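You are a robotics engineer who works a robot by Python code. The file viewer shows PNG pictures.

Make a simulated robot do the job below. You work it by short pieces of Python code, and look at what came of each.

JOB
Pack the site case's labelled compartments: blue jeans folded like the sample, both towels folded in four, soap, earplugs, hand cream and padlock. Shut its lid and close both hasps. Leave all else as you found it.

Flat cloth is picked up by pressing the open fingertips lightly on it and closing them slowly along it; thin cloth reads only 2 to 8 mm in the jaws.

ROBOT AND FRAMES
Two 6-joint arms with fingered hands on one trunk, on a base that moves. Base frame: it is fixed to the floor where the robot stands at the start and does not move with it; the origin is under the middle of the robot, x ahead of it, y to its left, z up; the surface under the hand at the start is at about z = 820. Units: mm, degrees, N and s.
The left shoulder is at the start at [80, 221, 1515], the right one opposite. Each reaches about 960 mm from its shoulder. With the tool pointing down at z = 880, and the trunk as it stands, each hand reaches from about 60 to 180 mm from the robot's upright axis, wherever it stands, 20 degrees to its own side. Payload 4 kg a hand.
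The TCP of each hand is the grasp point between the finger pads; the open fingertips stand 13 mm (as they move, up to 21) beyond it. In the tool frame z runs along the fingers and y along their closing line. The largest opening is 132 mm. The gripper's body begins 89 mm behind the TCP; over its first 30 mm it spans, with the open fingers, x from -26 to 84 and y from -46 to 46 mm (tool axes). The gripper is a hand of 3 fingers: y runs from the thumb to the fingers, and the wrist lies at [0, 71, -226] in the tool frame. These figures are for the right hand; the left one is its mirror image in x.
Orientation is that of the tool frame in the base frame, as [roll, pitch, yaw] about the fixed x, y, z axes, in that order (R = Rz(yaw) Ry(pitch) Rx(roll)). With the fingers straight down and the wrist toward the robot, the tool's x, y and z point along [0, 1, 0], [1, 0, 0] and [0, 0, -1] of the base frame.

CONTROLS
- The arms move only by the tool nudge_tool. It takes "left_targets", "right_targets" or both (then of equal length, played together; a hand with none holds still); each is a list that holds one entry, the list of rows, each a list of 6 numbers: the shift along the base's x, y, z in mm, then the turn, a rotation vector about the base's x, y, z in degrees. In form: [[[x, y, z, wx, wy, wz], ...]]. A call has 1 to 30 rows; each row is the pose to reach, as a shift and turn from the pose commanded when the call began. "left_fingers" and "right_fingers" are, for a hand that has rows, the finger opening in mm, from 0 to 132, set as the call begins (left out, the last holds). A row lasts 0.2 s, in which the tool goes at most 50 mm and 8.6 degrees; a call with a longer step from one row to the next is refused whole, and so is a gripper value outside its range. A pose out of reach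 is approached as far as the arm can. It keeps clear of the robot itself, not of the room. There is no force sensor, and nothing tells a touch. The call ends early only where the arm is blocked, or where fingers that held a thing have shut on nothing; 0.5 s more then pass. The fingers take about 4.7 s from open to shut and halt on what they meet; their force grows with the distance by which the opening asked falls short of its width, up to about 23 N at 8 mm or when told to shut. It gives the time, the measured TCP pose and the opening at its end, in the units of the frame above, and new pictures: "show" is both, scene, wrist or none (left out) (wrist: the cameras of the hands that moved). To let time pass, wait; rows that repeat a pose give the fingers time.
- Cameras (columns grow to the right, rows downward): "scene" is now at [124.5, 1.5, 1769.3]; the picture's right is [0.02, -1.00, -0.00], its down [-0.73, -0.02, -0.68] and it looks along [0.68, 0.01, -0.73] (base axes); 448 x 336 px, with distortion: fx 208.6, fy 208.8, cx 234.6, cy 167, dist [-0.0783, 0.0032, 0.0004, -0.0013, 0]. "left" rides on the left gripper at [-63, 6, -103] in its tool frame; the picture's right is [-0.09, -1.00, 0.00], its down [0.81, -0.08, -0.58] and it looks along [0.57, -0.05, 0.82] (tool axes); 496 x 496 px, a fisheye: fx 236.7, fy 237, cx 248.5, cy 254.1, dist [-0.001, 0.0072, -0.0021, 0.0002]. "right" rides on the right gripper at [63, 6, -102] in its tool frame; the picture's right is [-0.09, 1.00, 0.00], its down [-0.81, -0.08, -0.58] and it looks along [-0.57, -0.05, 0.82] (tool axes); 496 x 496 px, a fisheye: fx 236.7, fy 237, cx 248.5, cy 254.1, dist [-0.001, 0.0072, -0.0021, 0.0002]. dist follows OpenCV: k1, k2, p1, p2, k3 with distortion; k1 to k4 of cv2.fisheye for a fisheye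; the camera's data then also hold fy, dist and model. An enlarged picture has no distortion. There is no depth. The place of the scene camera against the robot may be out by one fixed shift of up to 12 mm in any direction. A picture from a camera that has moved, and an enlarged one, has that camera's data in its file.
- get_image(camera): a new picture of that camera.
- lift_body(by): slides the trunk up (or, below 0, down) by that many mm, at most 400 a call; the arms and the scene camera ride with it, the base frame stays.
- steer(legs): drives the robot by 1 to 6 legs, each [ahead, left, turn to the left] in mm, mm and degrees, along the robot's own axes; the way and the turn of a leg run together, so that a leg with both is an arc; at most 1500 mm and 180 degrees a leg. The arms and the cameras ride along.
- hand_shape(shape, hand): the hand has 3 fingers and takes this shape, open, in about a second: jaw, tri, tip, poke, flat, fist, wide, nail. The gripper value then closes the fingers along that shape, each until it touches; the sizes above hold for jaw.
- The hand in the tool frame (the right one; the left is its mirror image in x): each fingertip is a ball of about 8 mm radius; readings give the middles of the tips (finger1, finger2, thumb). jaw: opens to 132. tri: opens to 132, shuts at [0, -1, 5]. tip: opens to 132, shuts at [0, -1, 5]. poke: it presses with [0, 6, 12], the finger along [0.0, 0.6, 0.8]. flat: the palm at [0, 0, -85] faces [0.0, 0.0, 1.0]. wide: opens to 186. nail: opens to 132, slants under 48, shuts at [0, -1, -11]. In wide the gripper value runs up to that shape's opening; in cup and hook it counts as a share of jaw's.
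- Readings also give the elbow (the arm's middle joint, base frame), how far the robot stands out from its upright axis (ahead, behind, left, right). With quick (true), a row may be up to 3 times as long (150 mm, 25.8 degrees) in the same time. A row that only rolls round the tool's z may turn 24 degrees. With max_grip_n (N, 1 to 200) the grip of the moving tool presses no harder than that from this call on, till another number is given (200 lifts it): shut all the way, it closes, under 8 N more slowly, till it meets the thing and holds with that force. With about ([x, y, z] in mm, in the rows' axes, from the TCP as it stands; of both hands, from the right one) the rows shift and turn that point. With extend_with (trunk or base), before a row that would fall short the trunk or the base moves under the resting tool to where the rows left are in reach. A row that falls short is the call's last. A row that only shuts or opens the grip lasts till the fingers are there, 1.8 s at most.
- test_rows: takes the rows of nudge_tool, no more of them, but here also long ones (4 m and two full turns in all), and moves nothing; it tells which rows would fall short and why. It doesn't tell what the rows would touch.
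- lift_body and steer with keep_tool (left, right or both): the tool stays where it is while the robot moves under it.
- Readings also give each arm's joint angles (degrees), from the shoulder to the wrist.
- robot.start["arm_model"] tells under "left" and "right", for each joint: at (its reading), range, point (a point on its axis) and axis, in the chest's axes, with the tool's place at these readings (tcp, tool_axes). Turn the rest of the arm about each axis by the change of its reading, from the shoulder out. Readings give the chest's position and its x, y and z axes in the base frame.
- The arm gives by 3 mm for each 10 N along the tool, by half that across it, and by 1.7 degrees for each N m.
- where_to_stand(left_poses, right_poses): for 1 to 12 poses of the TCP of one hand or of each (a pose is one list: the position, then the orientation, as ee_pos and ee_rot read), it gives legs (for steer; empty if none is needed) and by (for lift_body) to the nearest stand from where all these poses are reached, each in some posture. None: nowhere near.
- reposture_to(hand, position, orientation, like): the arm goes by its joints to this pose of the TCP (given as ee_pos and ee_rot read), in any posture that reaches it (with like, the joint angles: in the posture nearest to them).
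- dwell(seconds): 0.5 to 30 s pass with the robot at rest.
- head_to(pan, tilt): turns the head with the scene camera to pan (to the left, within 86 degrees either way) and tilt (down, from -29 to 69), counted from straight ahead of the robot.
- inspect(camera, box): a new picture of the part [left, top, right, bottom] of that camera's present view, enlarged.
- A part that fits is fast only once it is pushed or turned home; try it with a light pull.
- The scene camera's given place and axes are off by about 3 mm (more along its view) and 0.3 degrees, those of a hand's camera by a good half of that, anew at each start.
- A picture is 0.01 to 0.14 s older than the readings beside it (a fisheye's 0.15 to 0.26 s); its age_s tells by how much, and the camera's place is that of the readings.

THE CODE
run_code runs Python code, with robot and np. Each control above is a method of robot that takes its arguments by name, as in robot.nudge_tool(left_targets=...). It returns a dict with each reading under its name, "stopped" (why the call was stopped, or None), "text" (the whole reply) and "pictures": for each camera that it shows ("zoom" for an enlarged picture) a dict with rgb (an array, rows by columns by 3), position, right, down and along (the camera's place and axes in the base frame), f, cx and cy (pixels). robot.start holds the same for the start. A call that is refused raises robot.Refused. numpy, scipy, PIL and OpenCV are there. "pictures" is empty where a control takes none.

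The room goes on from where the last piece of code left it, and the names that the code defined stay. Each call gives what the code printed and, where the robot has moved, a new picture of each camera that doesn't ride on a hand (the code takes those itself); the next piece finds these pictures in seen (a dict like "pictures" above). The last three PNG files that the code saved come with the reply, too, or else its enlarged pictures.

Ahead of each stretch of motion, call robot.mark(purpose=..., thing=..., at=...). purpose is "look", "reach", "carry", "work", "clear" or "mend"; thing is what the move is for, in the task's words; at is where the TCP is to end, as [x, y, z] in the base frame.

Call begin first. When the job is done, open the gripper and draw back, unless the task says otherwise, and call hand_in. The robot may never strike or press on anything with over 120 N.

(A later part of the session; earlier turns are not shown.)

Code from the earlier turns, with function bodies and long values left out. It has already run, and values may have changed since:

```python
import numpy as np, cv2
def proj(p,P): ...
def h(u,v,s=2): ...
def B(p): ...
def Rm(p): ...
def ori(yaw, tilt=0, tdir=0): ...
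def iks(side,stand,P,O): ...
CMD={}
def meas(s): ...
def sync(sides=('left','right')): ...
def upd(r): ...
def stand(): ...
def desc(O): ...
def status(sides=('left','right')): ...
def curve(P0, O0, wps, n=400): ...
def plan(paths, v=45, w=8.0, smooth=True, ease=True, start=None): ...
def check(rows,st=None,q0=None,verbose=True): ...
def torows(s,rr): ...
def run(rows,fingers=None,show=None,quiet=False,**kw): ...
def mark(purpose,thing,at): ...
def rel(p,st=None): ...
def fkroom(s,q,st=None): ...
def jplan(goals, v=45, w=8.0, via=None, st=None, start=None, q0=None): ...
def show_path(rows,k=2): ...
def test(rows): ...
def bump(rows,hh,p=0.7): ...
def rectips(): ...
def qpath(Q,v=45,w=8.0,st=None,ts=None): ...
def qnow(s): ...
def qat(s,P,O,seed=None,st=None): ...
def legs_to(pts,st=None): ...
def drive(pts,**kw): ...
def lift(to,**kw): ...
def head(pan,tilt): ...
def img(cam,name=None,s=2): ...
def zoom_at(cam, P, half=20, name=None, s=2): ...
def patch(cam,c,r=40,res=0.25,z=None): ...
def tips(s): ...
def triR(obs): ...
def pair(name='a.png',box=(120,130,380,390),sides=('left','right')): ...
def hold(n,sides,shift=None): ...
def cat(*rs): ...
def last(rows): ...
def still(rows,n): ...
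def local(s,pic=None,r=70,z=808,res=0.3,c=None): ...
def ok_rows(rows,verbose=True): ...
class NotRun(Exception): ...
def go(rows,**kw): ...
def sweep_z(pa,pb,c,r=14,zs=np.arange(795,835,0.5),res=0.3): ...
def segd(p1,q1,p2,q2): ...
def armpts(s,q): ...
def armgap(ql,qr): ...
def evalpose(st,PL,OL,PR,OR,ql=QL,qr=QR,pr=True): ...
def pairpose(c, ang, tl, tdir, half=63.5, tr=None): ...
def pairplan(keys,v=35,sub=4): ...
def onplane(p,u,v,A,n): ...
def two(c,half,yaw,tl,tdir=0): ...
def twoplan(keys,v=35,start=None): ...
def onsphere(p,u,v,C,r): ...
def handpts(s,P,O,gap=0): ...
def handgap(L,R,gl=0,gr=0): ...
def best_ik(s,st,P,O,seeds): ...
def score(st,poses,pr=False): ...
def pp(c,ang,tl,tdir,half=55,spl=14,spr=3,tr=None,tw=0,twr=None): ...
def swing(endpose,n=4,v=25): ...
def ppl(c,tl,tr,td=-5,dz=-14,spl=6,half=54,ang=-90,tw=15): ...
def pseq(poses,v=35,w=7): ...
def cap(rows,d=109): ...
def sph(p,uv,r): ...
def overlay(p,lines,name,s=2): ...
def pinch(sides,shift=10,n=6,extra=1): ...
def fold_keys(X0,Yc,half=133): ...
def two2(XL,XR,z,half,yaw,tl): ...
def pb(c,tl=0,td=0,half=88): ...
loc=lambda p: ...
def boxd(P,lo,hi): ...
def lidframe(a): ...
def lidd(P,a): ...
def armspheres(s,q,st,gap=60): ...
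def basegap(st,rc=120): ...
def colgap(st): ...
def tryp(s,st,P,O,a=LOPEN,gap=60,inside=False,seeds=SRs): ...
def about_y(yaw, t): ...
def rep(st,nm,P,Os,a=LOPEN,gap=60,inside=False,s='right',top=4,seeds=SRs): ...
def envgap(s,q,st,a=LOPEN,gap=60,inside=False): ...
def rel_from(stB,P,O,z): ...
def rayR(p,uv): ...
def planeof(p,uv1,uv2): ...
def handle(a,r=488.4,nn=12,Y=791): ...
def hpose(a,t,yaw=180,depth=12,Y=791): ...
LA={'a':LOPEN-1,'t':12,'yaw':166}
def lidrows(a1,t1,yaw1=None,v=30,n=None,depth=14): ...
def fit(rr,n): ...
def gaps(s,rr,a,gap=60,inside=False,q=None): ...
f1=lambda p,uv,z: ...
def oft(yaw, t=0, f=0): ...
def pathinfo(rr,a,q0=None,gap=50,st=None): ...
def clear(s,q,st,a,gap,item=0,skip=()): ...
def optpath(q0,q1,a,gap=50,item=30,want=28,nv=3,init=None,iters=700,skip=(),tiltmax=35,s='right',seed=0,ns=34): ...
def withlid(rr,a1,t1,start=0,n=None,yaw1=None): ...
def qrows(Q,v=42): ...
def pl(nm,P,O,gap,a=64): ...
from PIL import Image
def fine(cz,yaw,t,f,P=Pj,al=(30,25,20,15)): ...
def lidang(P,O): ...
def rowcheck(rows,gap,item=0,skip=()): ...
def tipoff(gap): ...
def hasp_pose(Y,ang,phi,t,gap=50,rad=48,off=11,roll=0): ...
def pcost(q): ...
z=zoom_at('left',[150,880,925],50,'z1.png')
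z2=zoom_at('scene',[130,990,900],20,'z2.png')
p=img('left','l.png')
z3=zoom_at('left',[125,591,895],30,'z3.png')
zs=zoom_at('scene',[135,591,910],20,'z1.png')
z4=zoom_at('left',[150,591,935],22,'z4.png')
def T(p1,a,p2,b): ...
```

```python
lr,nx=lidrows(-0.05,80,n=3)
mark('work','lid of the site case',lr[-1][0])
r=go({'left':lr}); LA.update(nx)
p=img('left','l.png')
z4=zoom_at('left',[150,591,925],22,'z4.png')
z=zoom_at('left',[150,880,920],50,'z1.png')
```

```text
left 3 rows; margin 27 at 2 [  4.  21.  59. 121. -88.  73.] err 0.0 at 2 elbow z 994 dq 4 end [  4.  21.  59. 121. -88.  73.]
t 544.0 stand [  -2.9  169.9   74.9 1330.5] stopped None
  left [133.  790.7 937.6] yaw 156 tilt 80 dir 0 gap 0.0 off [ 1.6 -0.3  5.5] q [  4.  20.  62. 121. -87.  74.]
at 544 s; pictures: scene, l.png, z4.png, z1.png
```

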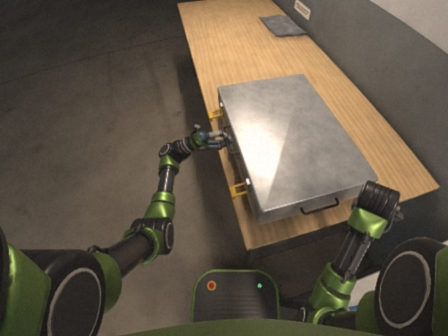

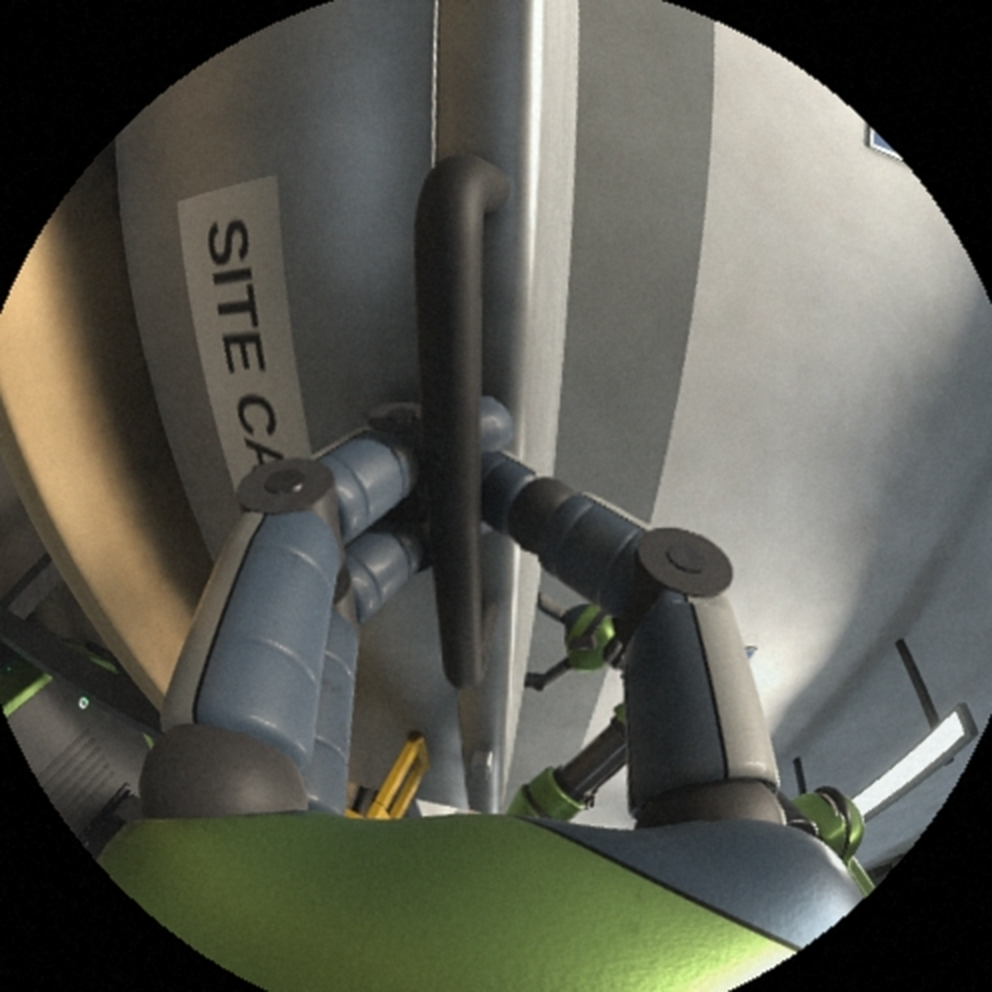

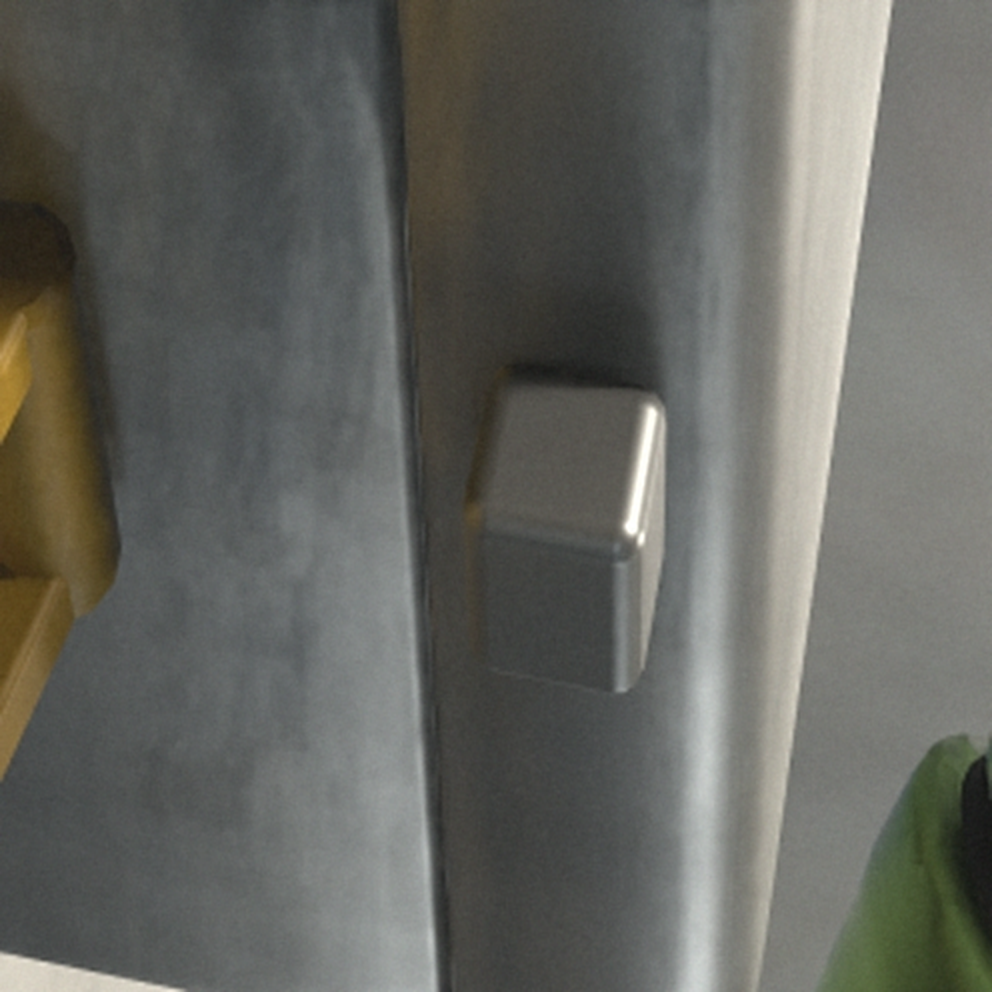

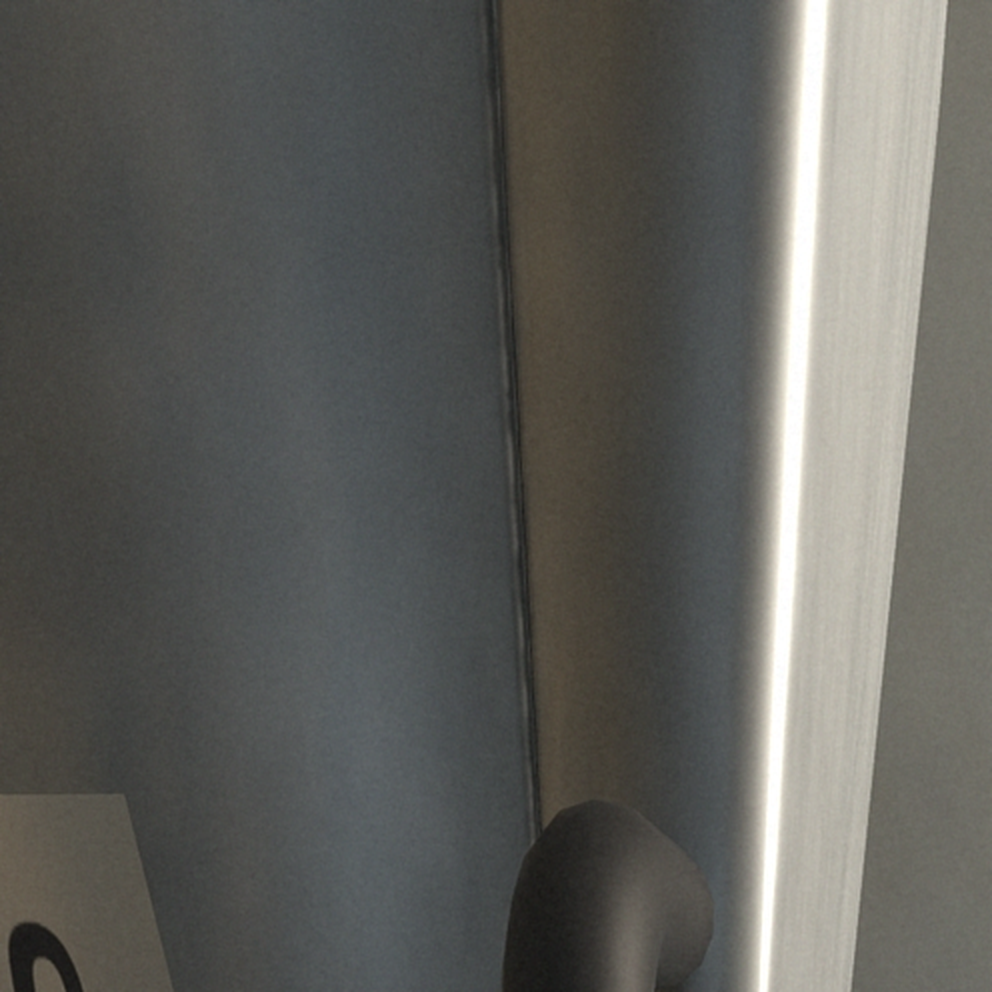

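```python
HH=np.array([148.2,0,891.2])
def ballpt(Y,ang,rad=55,off=25.5,H=None):
    a=np.radians(ang); H=HH if H is None else H
    return H+[0,Y,0]+np.array([-np.cos(a),0,np.sin(a)])*rad+np.array([-np.sin(a),0,-np.cos(a)])*off
def lead(O,gap):
    c=[O@np.array([x,gap/2+8,5.]) for x in (-12,12)]; return c[0] if c[0][0]>c[1][0] else c[1]
Ol=ori(180+33,66,33); G=40
Ppre=ballpt(986,-9.5,55,32)+np.array([-32,-18,0])-lead(Ol,G); print(Ppre, lead(Ol,G))
P0,O0=CMD['left']
wps=[(P0+[-22,0,1],O0),(P0+[-52,8,1],O0),((50,880,903),ori(180+18,72,18)),(Ppre,Ol)]
rows=plan({'left':wps},v=[16,24,40,30]); print(ok_rows(rows))
def hclear(rows,gap):
    W={'case':([151.5,472,801],[606,1108,945]),'table':([94,400,760],[1005,2700,801]),'bar':([106,723,921],[124,862,938]),'haspL':([86,971,863],[152,1012,895]),'haspR':([86,571,863],[152,612,895])}
    for P,O in rows:
        A,R=handpts('left',P,O,gap); print(P.round(),{k:round((boxd(A,*w)-R).min()) for k,w in W.items() if (boxd(A,*w)-R).min()<30})
hclear(rows['left'],G)
```

```text
[ 66.4 981.8 878.2] [  0.8 -13.8 -27.6]
  left 9 rows; margin 24 at 1 [  9.  20.  61. 120. -91.  76.] err 0.0 at 8 elbow z 991 dq 7 end [  8.  33.  40. 121. -59.  59.]
True
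[117. 791. 933.] {'case': 18, 'bar': 5}
[ 96. 793. 933.] {'bar': 8}
[ 75. 803. 932.] {'bar': 19}
[ 60. 831. 922.] {'bar': 25}
[ 51. 867. 907.] {}
[ 50. 898. 898.] {}
[ 52. 926. 890.] {}
[ 56. 954. 883.] {'haspL': 11}
[ 66. 982. 878.] {'haspL': -2}
at 544 s; pictures: scene
```

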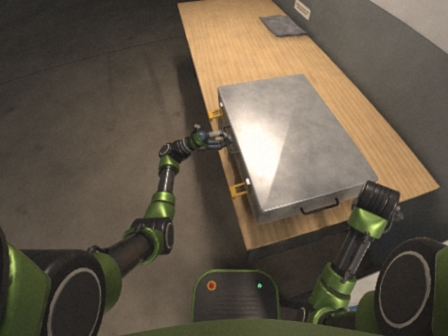

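```python
G=46
Ppre=ballpt(986,-9.5,55,32)+np.array([-40,-22,0])-lead(Ol,G); print(Ppre)
mark('clear','lid of the site case',P0+[-52,8,1])
r=go(hold(1,['left']),fingers={'left':G},max_grip_n=200)
print(tips('left'))
mark('reach','left hasp',Ppre)
wps=[(P0+[-22,0,1],O0),(P0+[-52,8,1],O0),((48,880,903),ori(180+18,72,18)),(Ppre,Ol)]
r=go(plan({'left':wps},v=[16,24,40,30]))
p=img('left','l.png'); pL1=p; print(tips('left'))
zl=zoom_at('left',[120,991,885],70,'z1.png')
```

```text
[ 59.4 978.4 880.9]
  left 1 rows; margin 27 at 0 [  4.  21.  59. 121. -88.  73.] err 0.0 at 0 elbow z 995 dq 3 end [  4.  21.  59. 121. -88.  73.]
t 546.2 stand [  -2.9  169.9   74.9 1330.4] stopped None
  left [129.4 790.5 930. ] yaw 158 tilt 80 dir 0 gap 46.0 off [-2.  -0.5 -2.1] q [  4.  20.  61. 121. -88.  74.]
[[128.6 804.6 900.8]
 [128.4 780.9 898.1]
 [139.  787.8 960.3]]
  left 9 rows; margin 24 at 2 [ 11.  20.  61. 119. -91.  77.] err 0.0 at 8 elbow z 990 dq 6 end [  9.  32.  43. 119. -59.  61.]
t 548.5 stand [  -2.9  169.9   74.9 1330.4] stopped None
  left [ 57.5 978.4 878.6] yaw -147 tilt 66 dir 33 gap 46.2 off [-1.9 -0.  -2.3] q [  9.  30.  46. 119. -59.  62.]
[[ 44.1 984.1 849.6]
 [ 57.  963.9 848.6]
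 [ 71.7 987.  905.8]]
at 548 s; pictures: scene, l.png, z1.png
```

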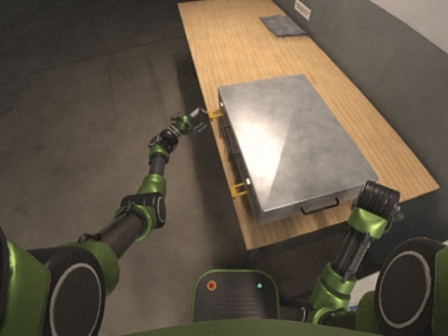

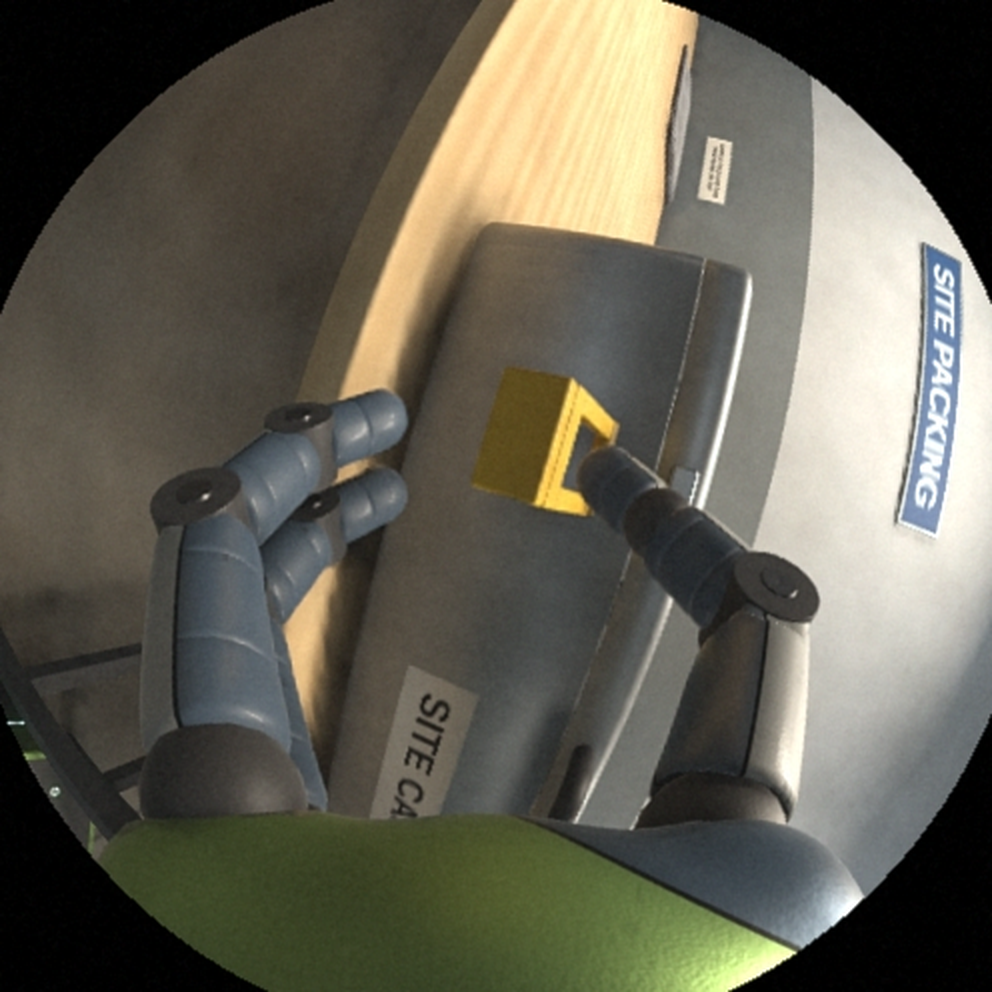

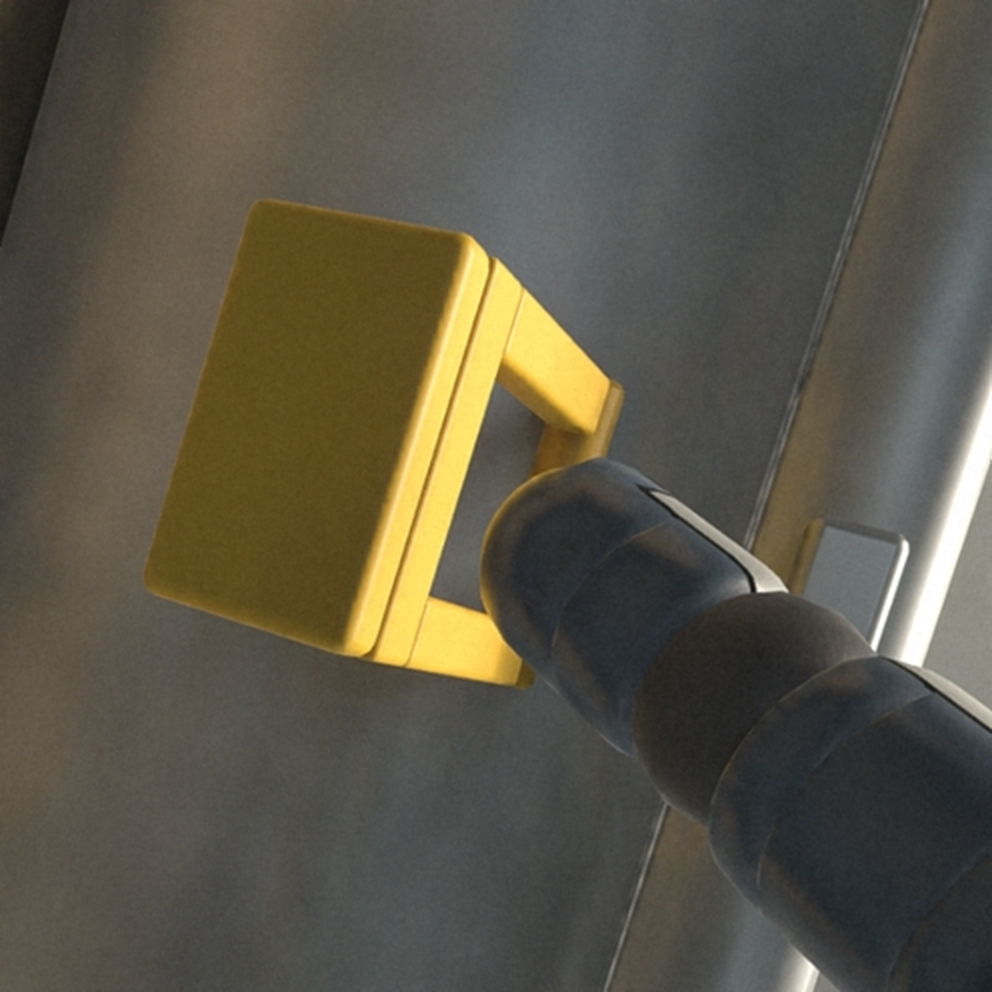

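```python
nx_=np.array([1.,0,0])
for X in (82,86,90,94):
    print(X,[onplane(zl,*h(*uv),[X+dx,0,0],nx_).round(1) for uv,dx in [((468,233),0),((345,652),0),((254,198),3.5),((143,590),3.5)]])
for X in (146,149,152):
    print(X,'hinge top',[onplane(zl,*h(*uv),[X,0,0],nx_).round(1) for uv in [(620,385),(528,686)]], 'block',onplane(zl,*h(*(905,540)),[X-6,0,0],nx_).round(1),'rim',onplane(zl,*h(*(815,350)),[X+3.5,0,0],nx_).round(1),'foot',onplane(zl,*h(*(35,125)),[X+3.5,0,0],nx_).round(1))
print(T(z2,(279,372),zl,(468,233)),T(z2,(316,500),zl,(345,652)),T(z2,(342,572),zl,(143,590)),T(z2,(555,270),zl,(620,385)))
```

```text
82 [array([  82. , 1014.2,  883.9]), array([ 82. , 973.6, 884.8]), array([  85.5, 1013.8,  861.3]), array([ 85.5, 973.3, 862.2])]
86 [array([  86. , 1015.3,  883. ]), array([ 86. , 973.5, 883.9]), array([  89.5, 1014.8,  859.8]), array([ 89.5, 973.2, 860.7])]
90 [array([  90. , 1016.3,  882.1]), array([ 90. , 973.4, 883. ]), array([  93.5, 1015.8,  858.3]), array([ 93.5, 973. , 859.3])]
94 [array([  94. , 1017.4,  881.2]), array([ 94. , 973.3, 882.1]), array([  97.5, 1016.9,  856.8]), array([ 97.5, 972.9, 857.8])]
146 hinge top [array([ 146. , 1016.3,  895.3]), array([146. , 974.9, 895.9])] block [ 140.  1005.5  933.9] rim [ 149.5 1027.3  917.2] foot [ 149.5 1033.3  800. ]
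149 hinge top [array([ 149. , 1016.8,  895. ]), array([149. , 974.8, 895.7])] block [ 143.  1005.9  934.2] rim [ 152.5 1028.1  917.3] foot [ 152.5 1034.1  798.3]
152 hinge top [array([ 152. , 1017.4,  894.7]), array([152. , 974.8, 895.4])] block [ 146.  1006.3  934.5] rim [ 155.5 1028.8  917.3] foot [ 155.5 1034.9  796.6]
(array([  94.2, 1015.9,  879.6]), [2.2, 2.2]) (array([ 94.3, 972.7, 881.5]), [0.8, 0.8]) (array([ 97.5, 972.9, 857.8]), [0.1, 0.1]) (array([ 156. , 1016.6,  892.7]), [2.2, 2.2])
at 548 s; pictures: none, as the robot has not moved
```

```python
HH=np.array([145.5,0,892.])
Lb=tips('left')[1]-CMD['left'][0]   # leading fingertip from the commanded TCP, sag included
print(Lb)
Yh=989
wps=[(ballpt(Yh,-9.5,57,34.5)-Lb,Ol)]+[(ballpt(Yh,a,58,29)-Lb,Ol) for a in (-5,10,25,40,55,68,76)]
rows=plan({'left':wps},v=[20]+[13]*7)
mark('work','left hasp',wps[-1][0])
r=go(rows)
print(tips('left'))
p=img('left','l.png')
zl=zoom_at('left',[135,994,935],70,'z1.png'); zs=zoom_at('scene',[135,990,925],20,'z2.png')
```

```text
[ -2.5 -14.5 -32.3]
  left 11 rows; margin 21 at 1 [  6.  43.  23. 126. -61.  50.] err 0.0 at 4 elbow z 1041 dq 13 end [  5.  34.  56. 112. -49.  75.]
t 551.2 stand [  -2.9  169.9   74.9 1330.4] stopped None
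  left [ 103.6 1003.6  971.3] yaw -147 tilt 66 dir 33 gap 46.4 off [-2.2  0.1 -2.3] q [  5.  33.  58. 111. -48.  76.]
[[  90.1 1009.2  942.4]
 [ 103.   989.1  941.3]
 [ 118.  1012.2  998.4]]
at 551 s; pictures: scene, l.png, z1.png, z2.png
```

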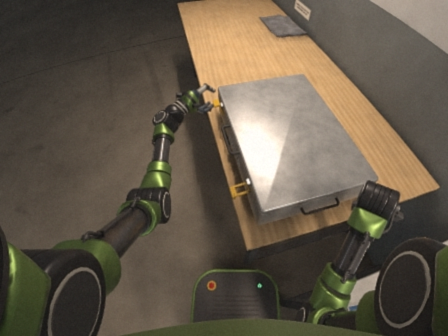

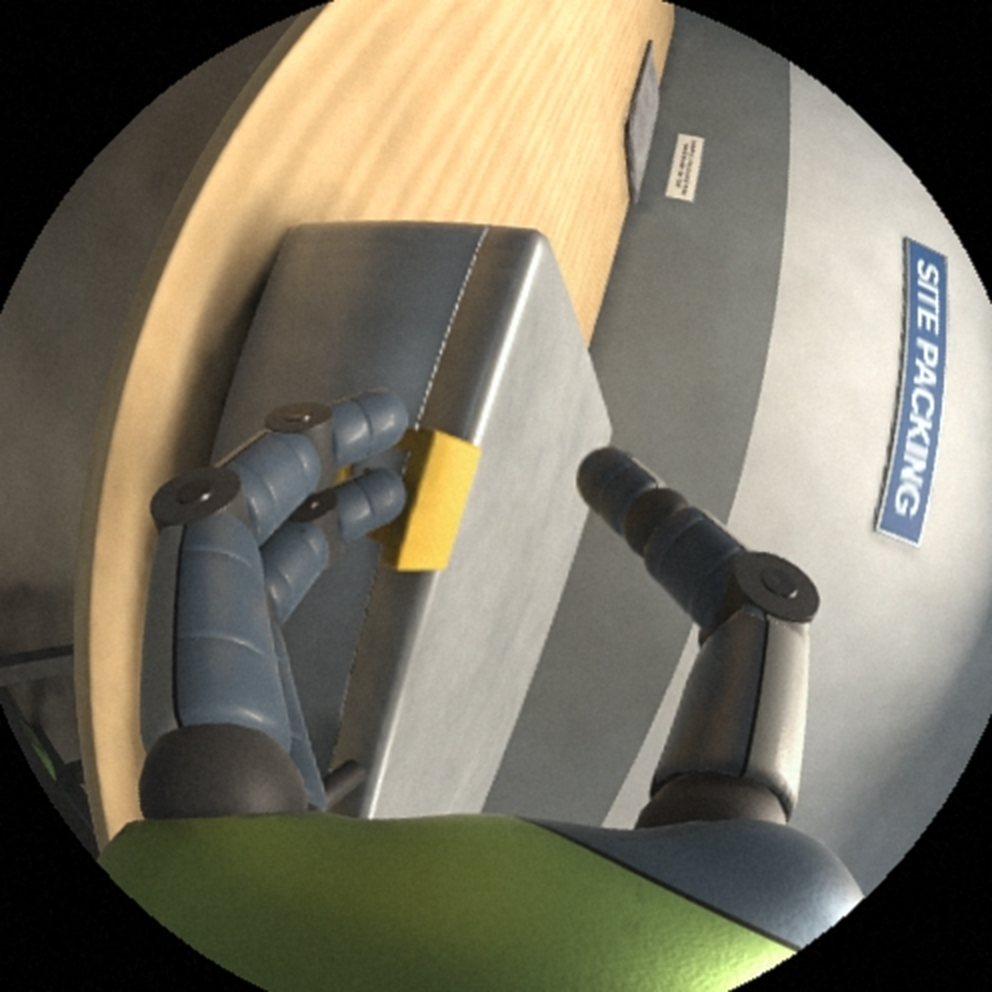

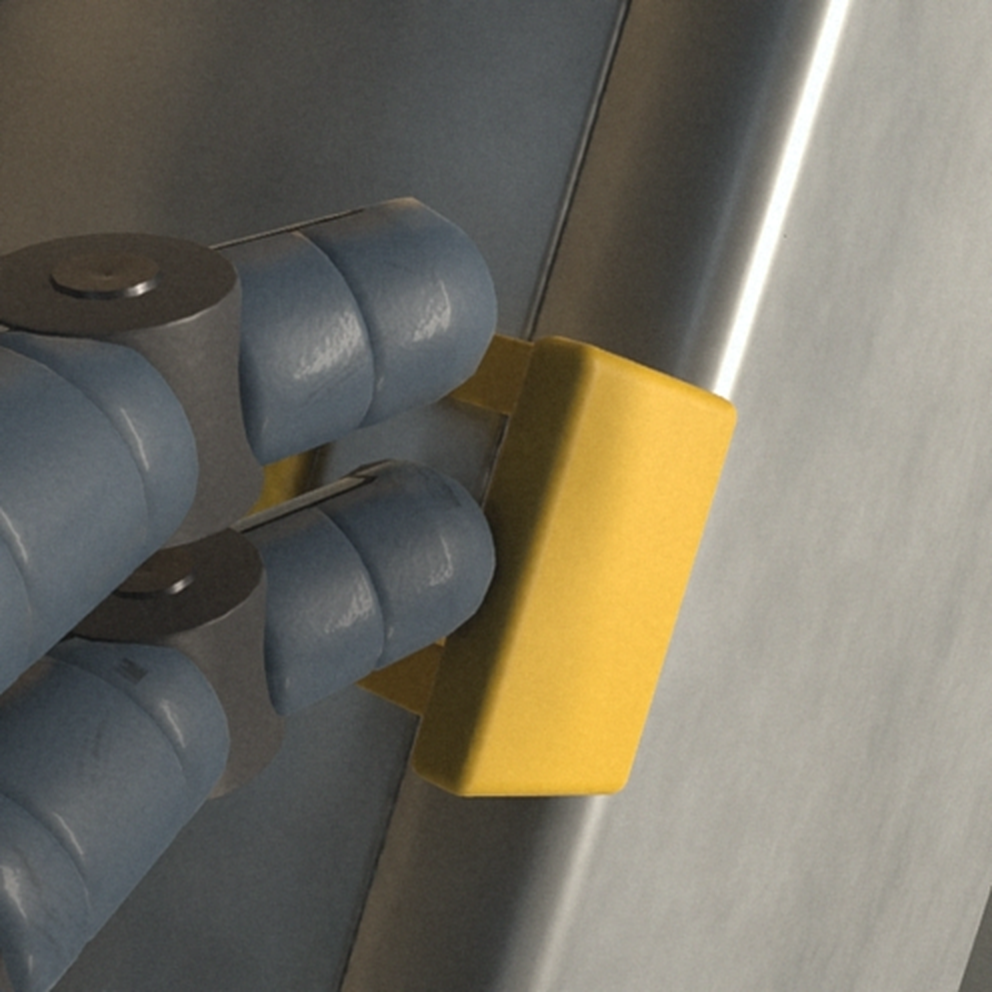

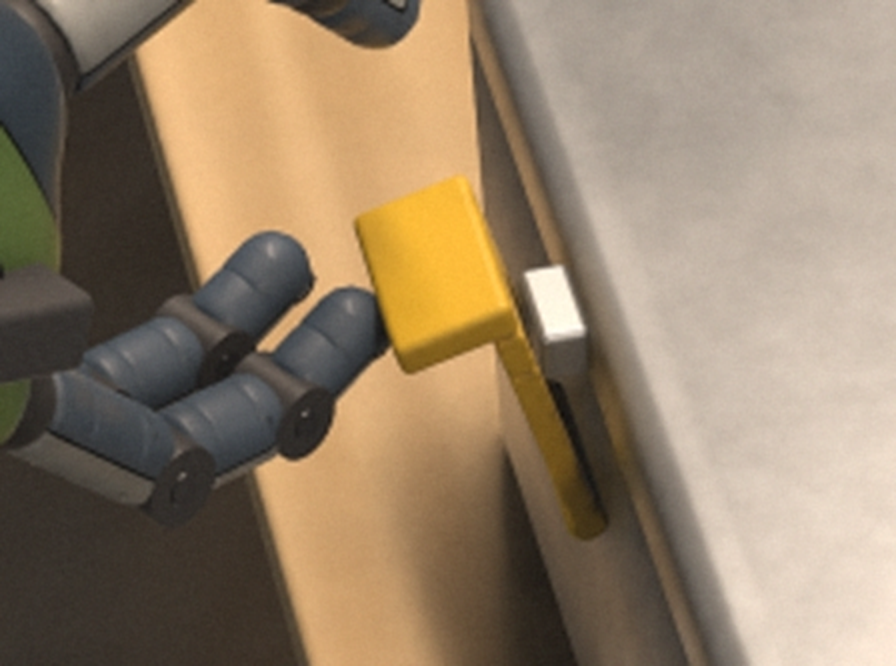

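```python
wps=[(ballpt(Yh,84,58.5,29)-Lb,Ol),(ballpt(Yh,90,58.5,29)+[1,0,0]-Lb,Ol),(ballpt(Yh,90,58.5,29)+[4.5,0,0]-Lb,Ol)]
mark('work','left hasp',wps[-1][0])
r=go(plan({'left':wps},v=[8,7,4]))
print(tips('left'))
zl=zoom_at('left',[140,994,935],70,'z1.png'); zs=zoom_at('scene',[135,990,925],20,'z2.png')
```

```text
left 4 rows; margin 53 at 0 [  4.  34.  56. 111. -48.  75.] err 0.0 at 1 elbow z 1042 dq 2 end [  3.  34.  56. 111. -47.  76.]
t 552.4 stand [  -3.   169.9   75.  1330.4] stopped None
  left [ 118.6 1004.1  980.3] yaw -148 tilt 66 dir 33 gap 47.1 off [-4.9  0.6 -2.5] q [  3.  33.  59. 110. -46.  77.]
[[ 105.  1009.8  951.4]
 [ 118.3  989.6  949.1]
 [ 133.  1012.7 1007.4]]
at 552 s; pictures: scene, z1.png, z2.png
```

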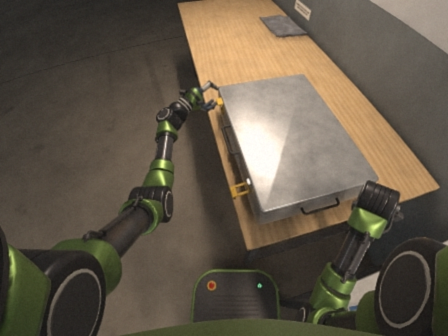

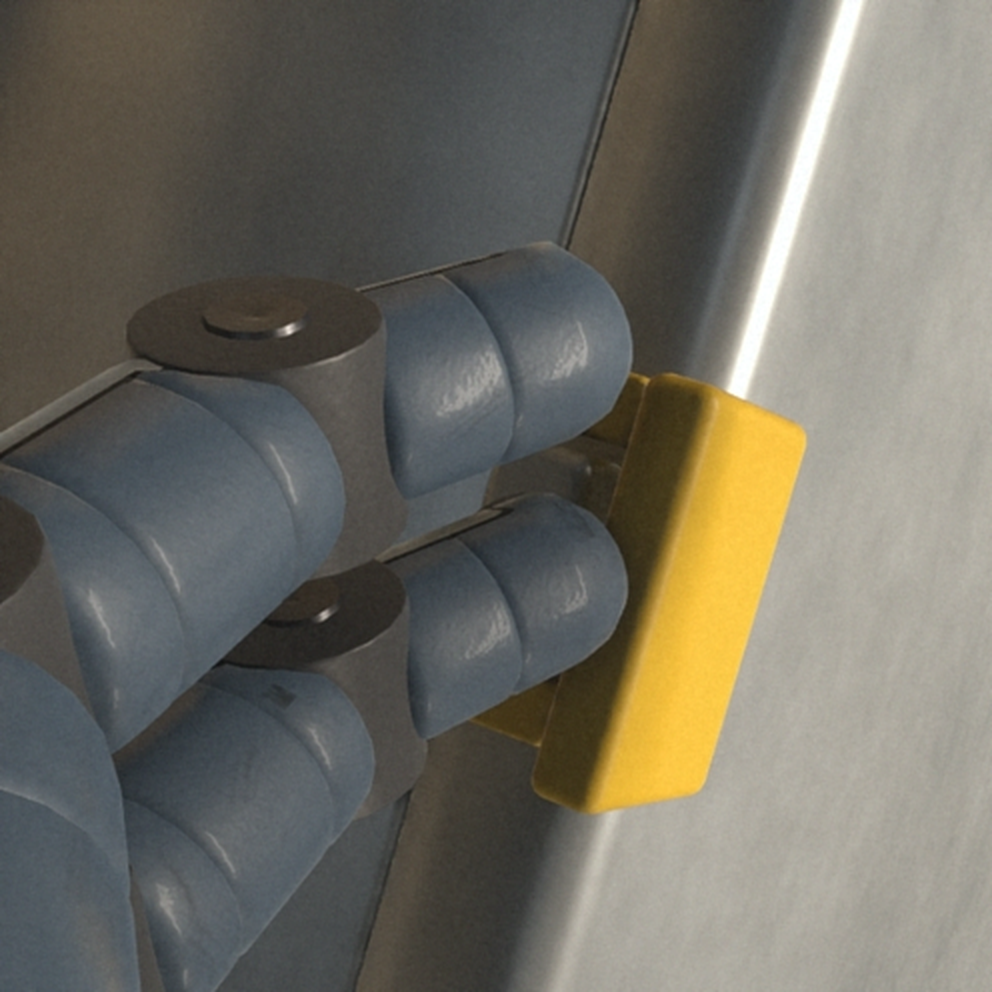

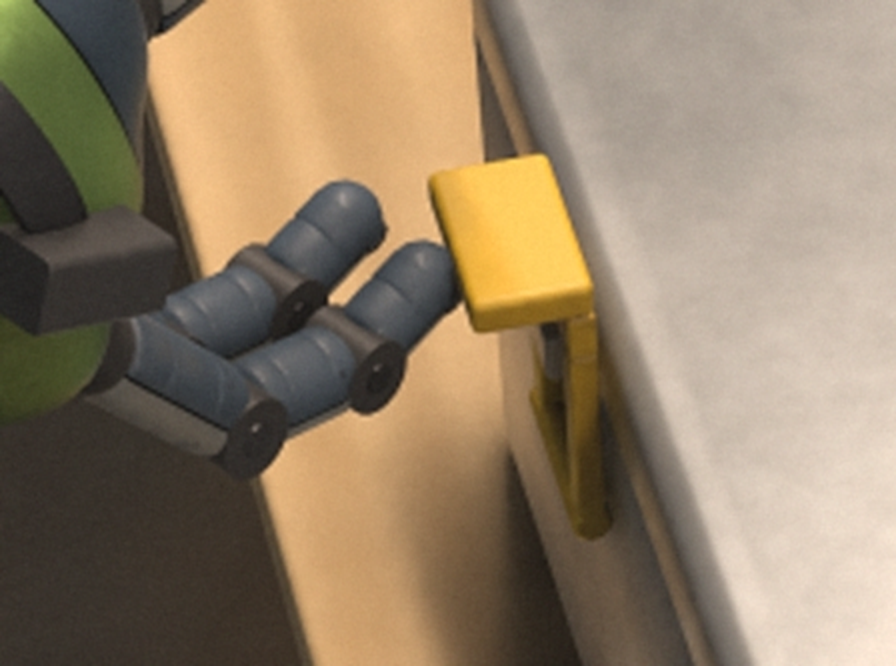

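```python
zs=zoom_at('scene',[148,985,925],12,'z2.png')
from PIL import ImageDraw
im=Image.open('z2.png').convert('RGB'); d=ImageDraw.Draw(im)
for X in (150,155,160,165):
    uv=[proj(zs,B([X,970,z]))[0]*2+0.5 for z in (885,960)]; d.line([tuple(uv[0]),tuple(uv[1])],fill=(255,0,255),width=1)
im.save('z2.png')
```

```text
at 552 s; pictures: z2.png
```

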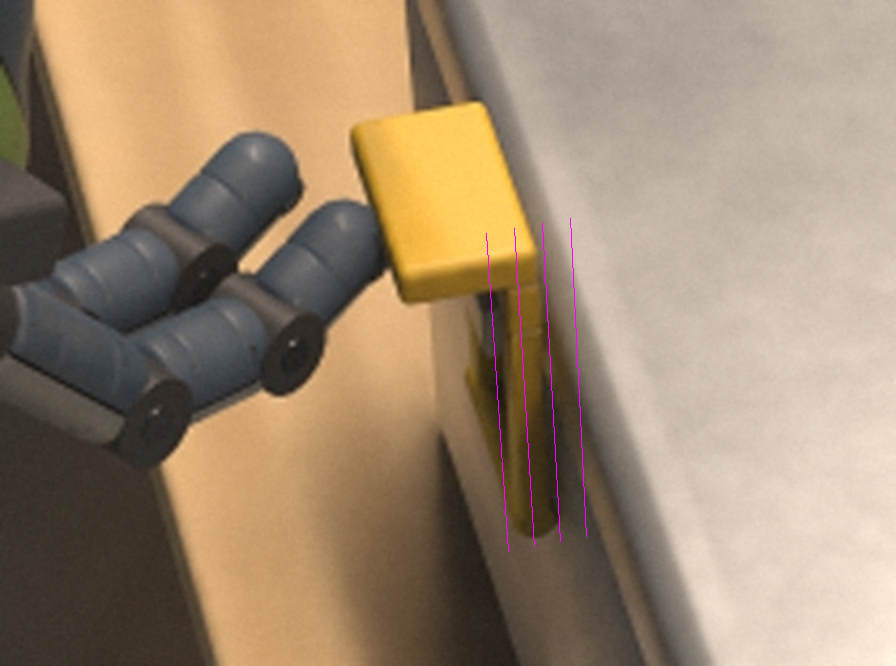

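```python
Or=ori(180,72,0)
mid=lambda O,g:O@np.array([0,g/2+8,5.])
Ppre=ballpt(593,-9.5,57,35)+np.array([-42,0,0])-mid(Or,G)+[2,0,2]; print(Ppre)
P0,O0=CMD['left']
wps=[(P0+[-25,-8,-1],O0),((58,930,965),ori(180+27,67,27)),((42,760,915),ori(180+12,70,12)),((45,640,885),ori(183,72,3)),(Ppre,Or)]
rows=plan({'left':wps},v=[16,36,45,42,24]); hclear(rows['left'],G)
mark('reach','right hasp',Ppre)
r=go(rows)
print(tips('left'))
p=img('left','l.png')
zl=zoom_at('left',[115,593,880],70,'z1.png'); zs=zoom_at('scene',[148,985,925],12,'z2.png')
```

```text
[ 59.9 593.  881.1]
[ 109. 1000.  982.] {}
[ 92. 991. 981.] {}
[ 71. 962. 974.] {}
[ 57. 926. 964.] {}
[ 51. 888. 953.] {}
[ 46. 844. 940.] {}
[ 43. 799. 926.] {}
[ 42. 756. 914.] {}
[ 42. 713. 902.] {}
[ 44. 671. 891.] {}
[ 45. 637. 885.] {}
[ 51. 612. 882.] {'haspR': 15}
[ 60. 593. 881.] {'haspR': 7}
  left 13 rows; margin 26 at 11 [ 13. -11.  95. 112. -89.  84.] err 0.0 at 2 elbow z 954 dq 6 end [ 11. -13.  97. 112. -89.  83.]
t 555.4 stand [  -2.9  169.9   74.9 1330.4] stopped None
  left [ 58.1 593.  879. ] yaw 180 tilt 72 dir 0 gap 46.0 off [-1.8  0.  -2.1] q [ 11. -14.  97. 112. -88.  83.]
[[ 52.8 605.1 849.4]
 [ 53.4 580.4 847.5]
 [ 72.1 592.5 907.7]]
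at 555 s; pictures: scene, l.png, z1.png, z2.png
```

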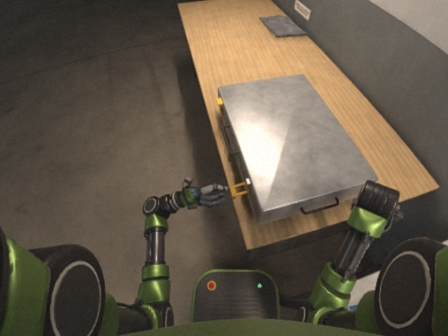

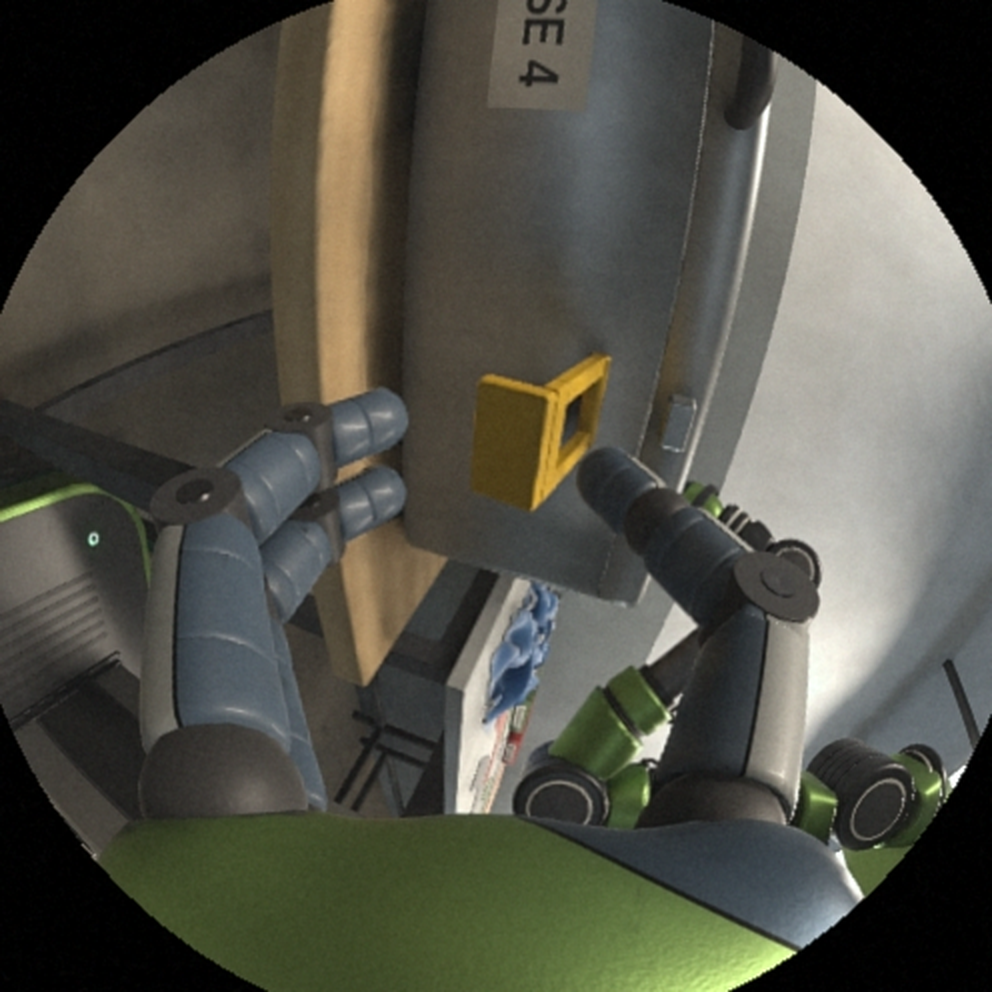

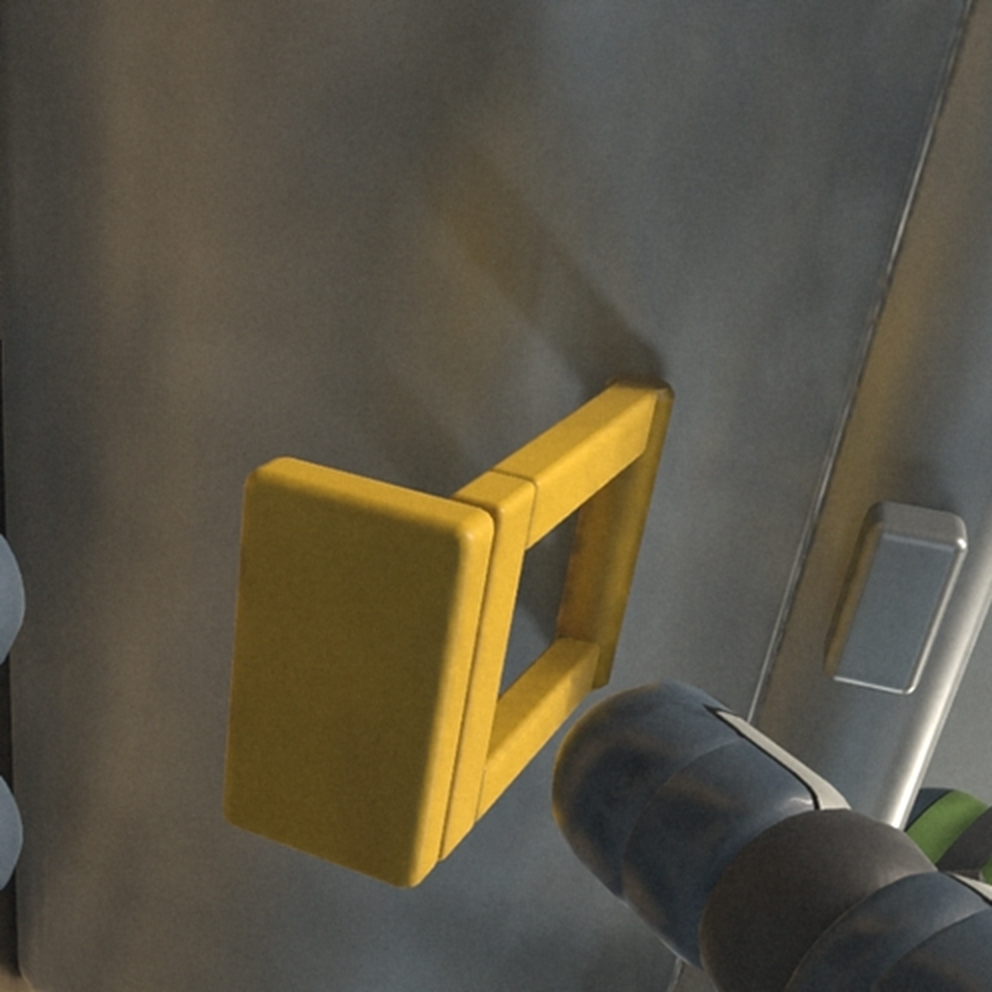

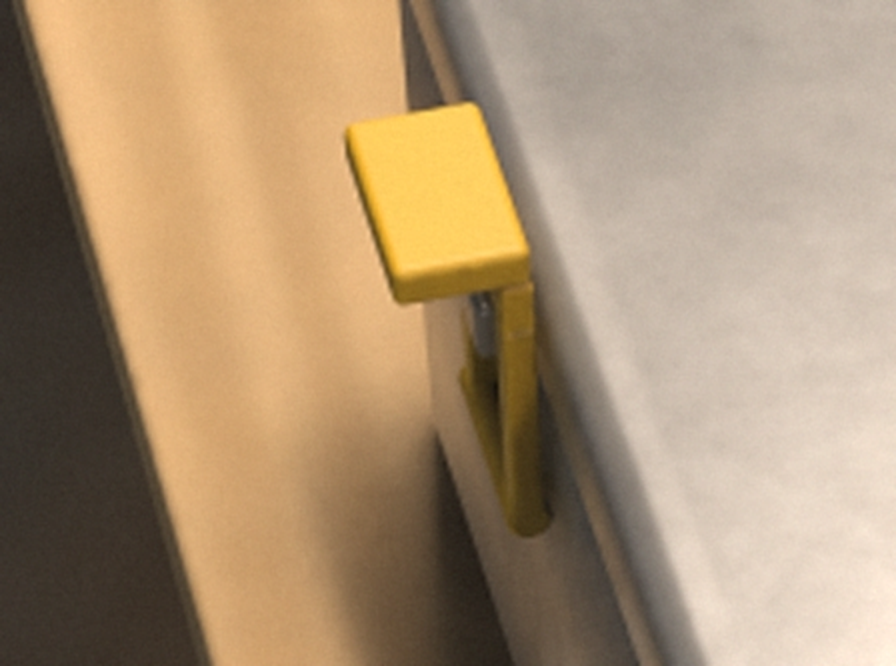

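```python
for X in (80,84,88):
    print(X,[onplane(zl,*h(*uv),[X+dx,0,0],nx_).round(1) for uv,dx in [((470,532),0),((412,886),0),((248,482),3.7),((224,815),3.7)]])
for X in (143,146,149):
    print(X,'hinge top',[onplane(zl,*h(*uv),[X,0,0],nx_).round(1) for uv in [(670,390),(606,684)]], 'block',onplane(zl,*h(*(962,545)),[X-6,0,0],nx_).round(1),'rim',onplane(zl,*h(*(865,350)),[X+3.5,0,0],nx_).round(1))
print(T(z3,(308,612),zl,(533,483)),T(z3,(565,90),zl,(645,385)))
```

```text
80 [array([ 80. , 608.5, 885.6]), array([ 80. , 570.6, 885.6]), array([ 83.7, 607.5, 863.7]), array([ 83.7, 570.8, 863.6])]
84 [array([ 84. , 607. , 884.9]), array([ 84. , 567.8, 884.9]), array([ 87.7, 606. , 862.3]), array([ 87.7, 568.1, 862.2])]
88 [array([ 88. , 605.5, 884.2]), array([ 88. , 565.1, 884.2]), array([ 91.7, 604.5, 860.9]), array([ 91.7, 565.4, 860.9])]
143 hinge top [array([143. , 607. , 896.3]), array([143. , 567.4, 896.8])] block [137.  597.2 933.2] rim [146.5 614.4 917. ]
146 hinge top [array([146. , 606.2, 896.1]), array([146. , 565.9, 896.7])] block [140.  596.3 933.6] rim [149.5 613.8 917.1]
149 hinge top [array([149. , 605.4, 896. ]), array([149. , 564.5, 896.5])] block [143.  595.3 934.1] rim [152.5 613.1 917.3]
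(array([104.1, 606.1, 885.7]), [1.4, 1.4]) (array([150.8, 605.5, 891.1]), [1.7, 1.7])
at 555 s; pictures: none, as the robot has not moved
```

```python
HH=np.array([147.,0,892.])
Lb=tips('left')[:2].mean(0)-CMD['left'][0]; print(Lb)
Yh=586
wps=[(ballpt(Yh,-9.5,57,34.5)-Lb,Or)]+[(ballpt(Yh,a,58.5,29)-Lb,Or) for a in (-5,10,25,40,55,68,77)]
rows=plan({'left':wps},v=[20]+[13]*7)
mark('work','right hasp',wps[-1][0])
r=go(rows)
print(tips('left'))
zl=zoom_at('left',[135,586,935],70,'z1.png'); zs=zoom_at('scene',[140,584,925],18,'z2.png')
```

```text
[ -6.8  -0.2 -32.7]
  left 11 rows; margin 32 at 0 [  6. -13.  97. 113. -83.  81.] err 0.0 at 0 elbow z 957 dq 6 end [  1. -14. 113. 110. -73.  94.]
t 558.2 stand [  -2.9  169.9   74.9 1330.4] stopped None
  left [110.4 586.1 973.3] yaw 180 tilt 72 dir 0 gap 46.4 off [-2.  -0.2 -1.8] q [  1. -14. 114. 110. -73.  94.]
[[ 105.4  598.4  942.1]
 [ 105.9  574.   941. ]
 [ 124.3  585.6 1002. ]]
at 558 s; pictures: scene, z1.png, z2.png
```

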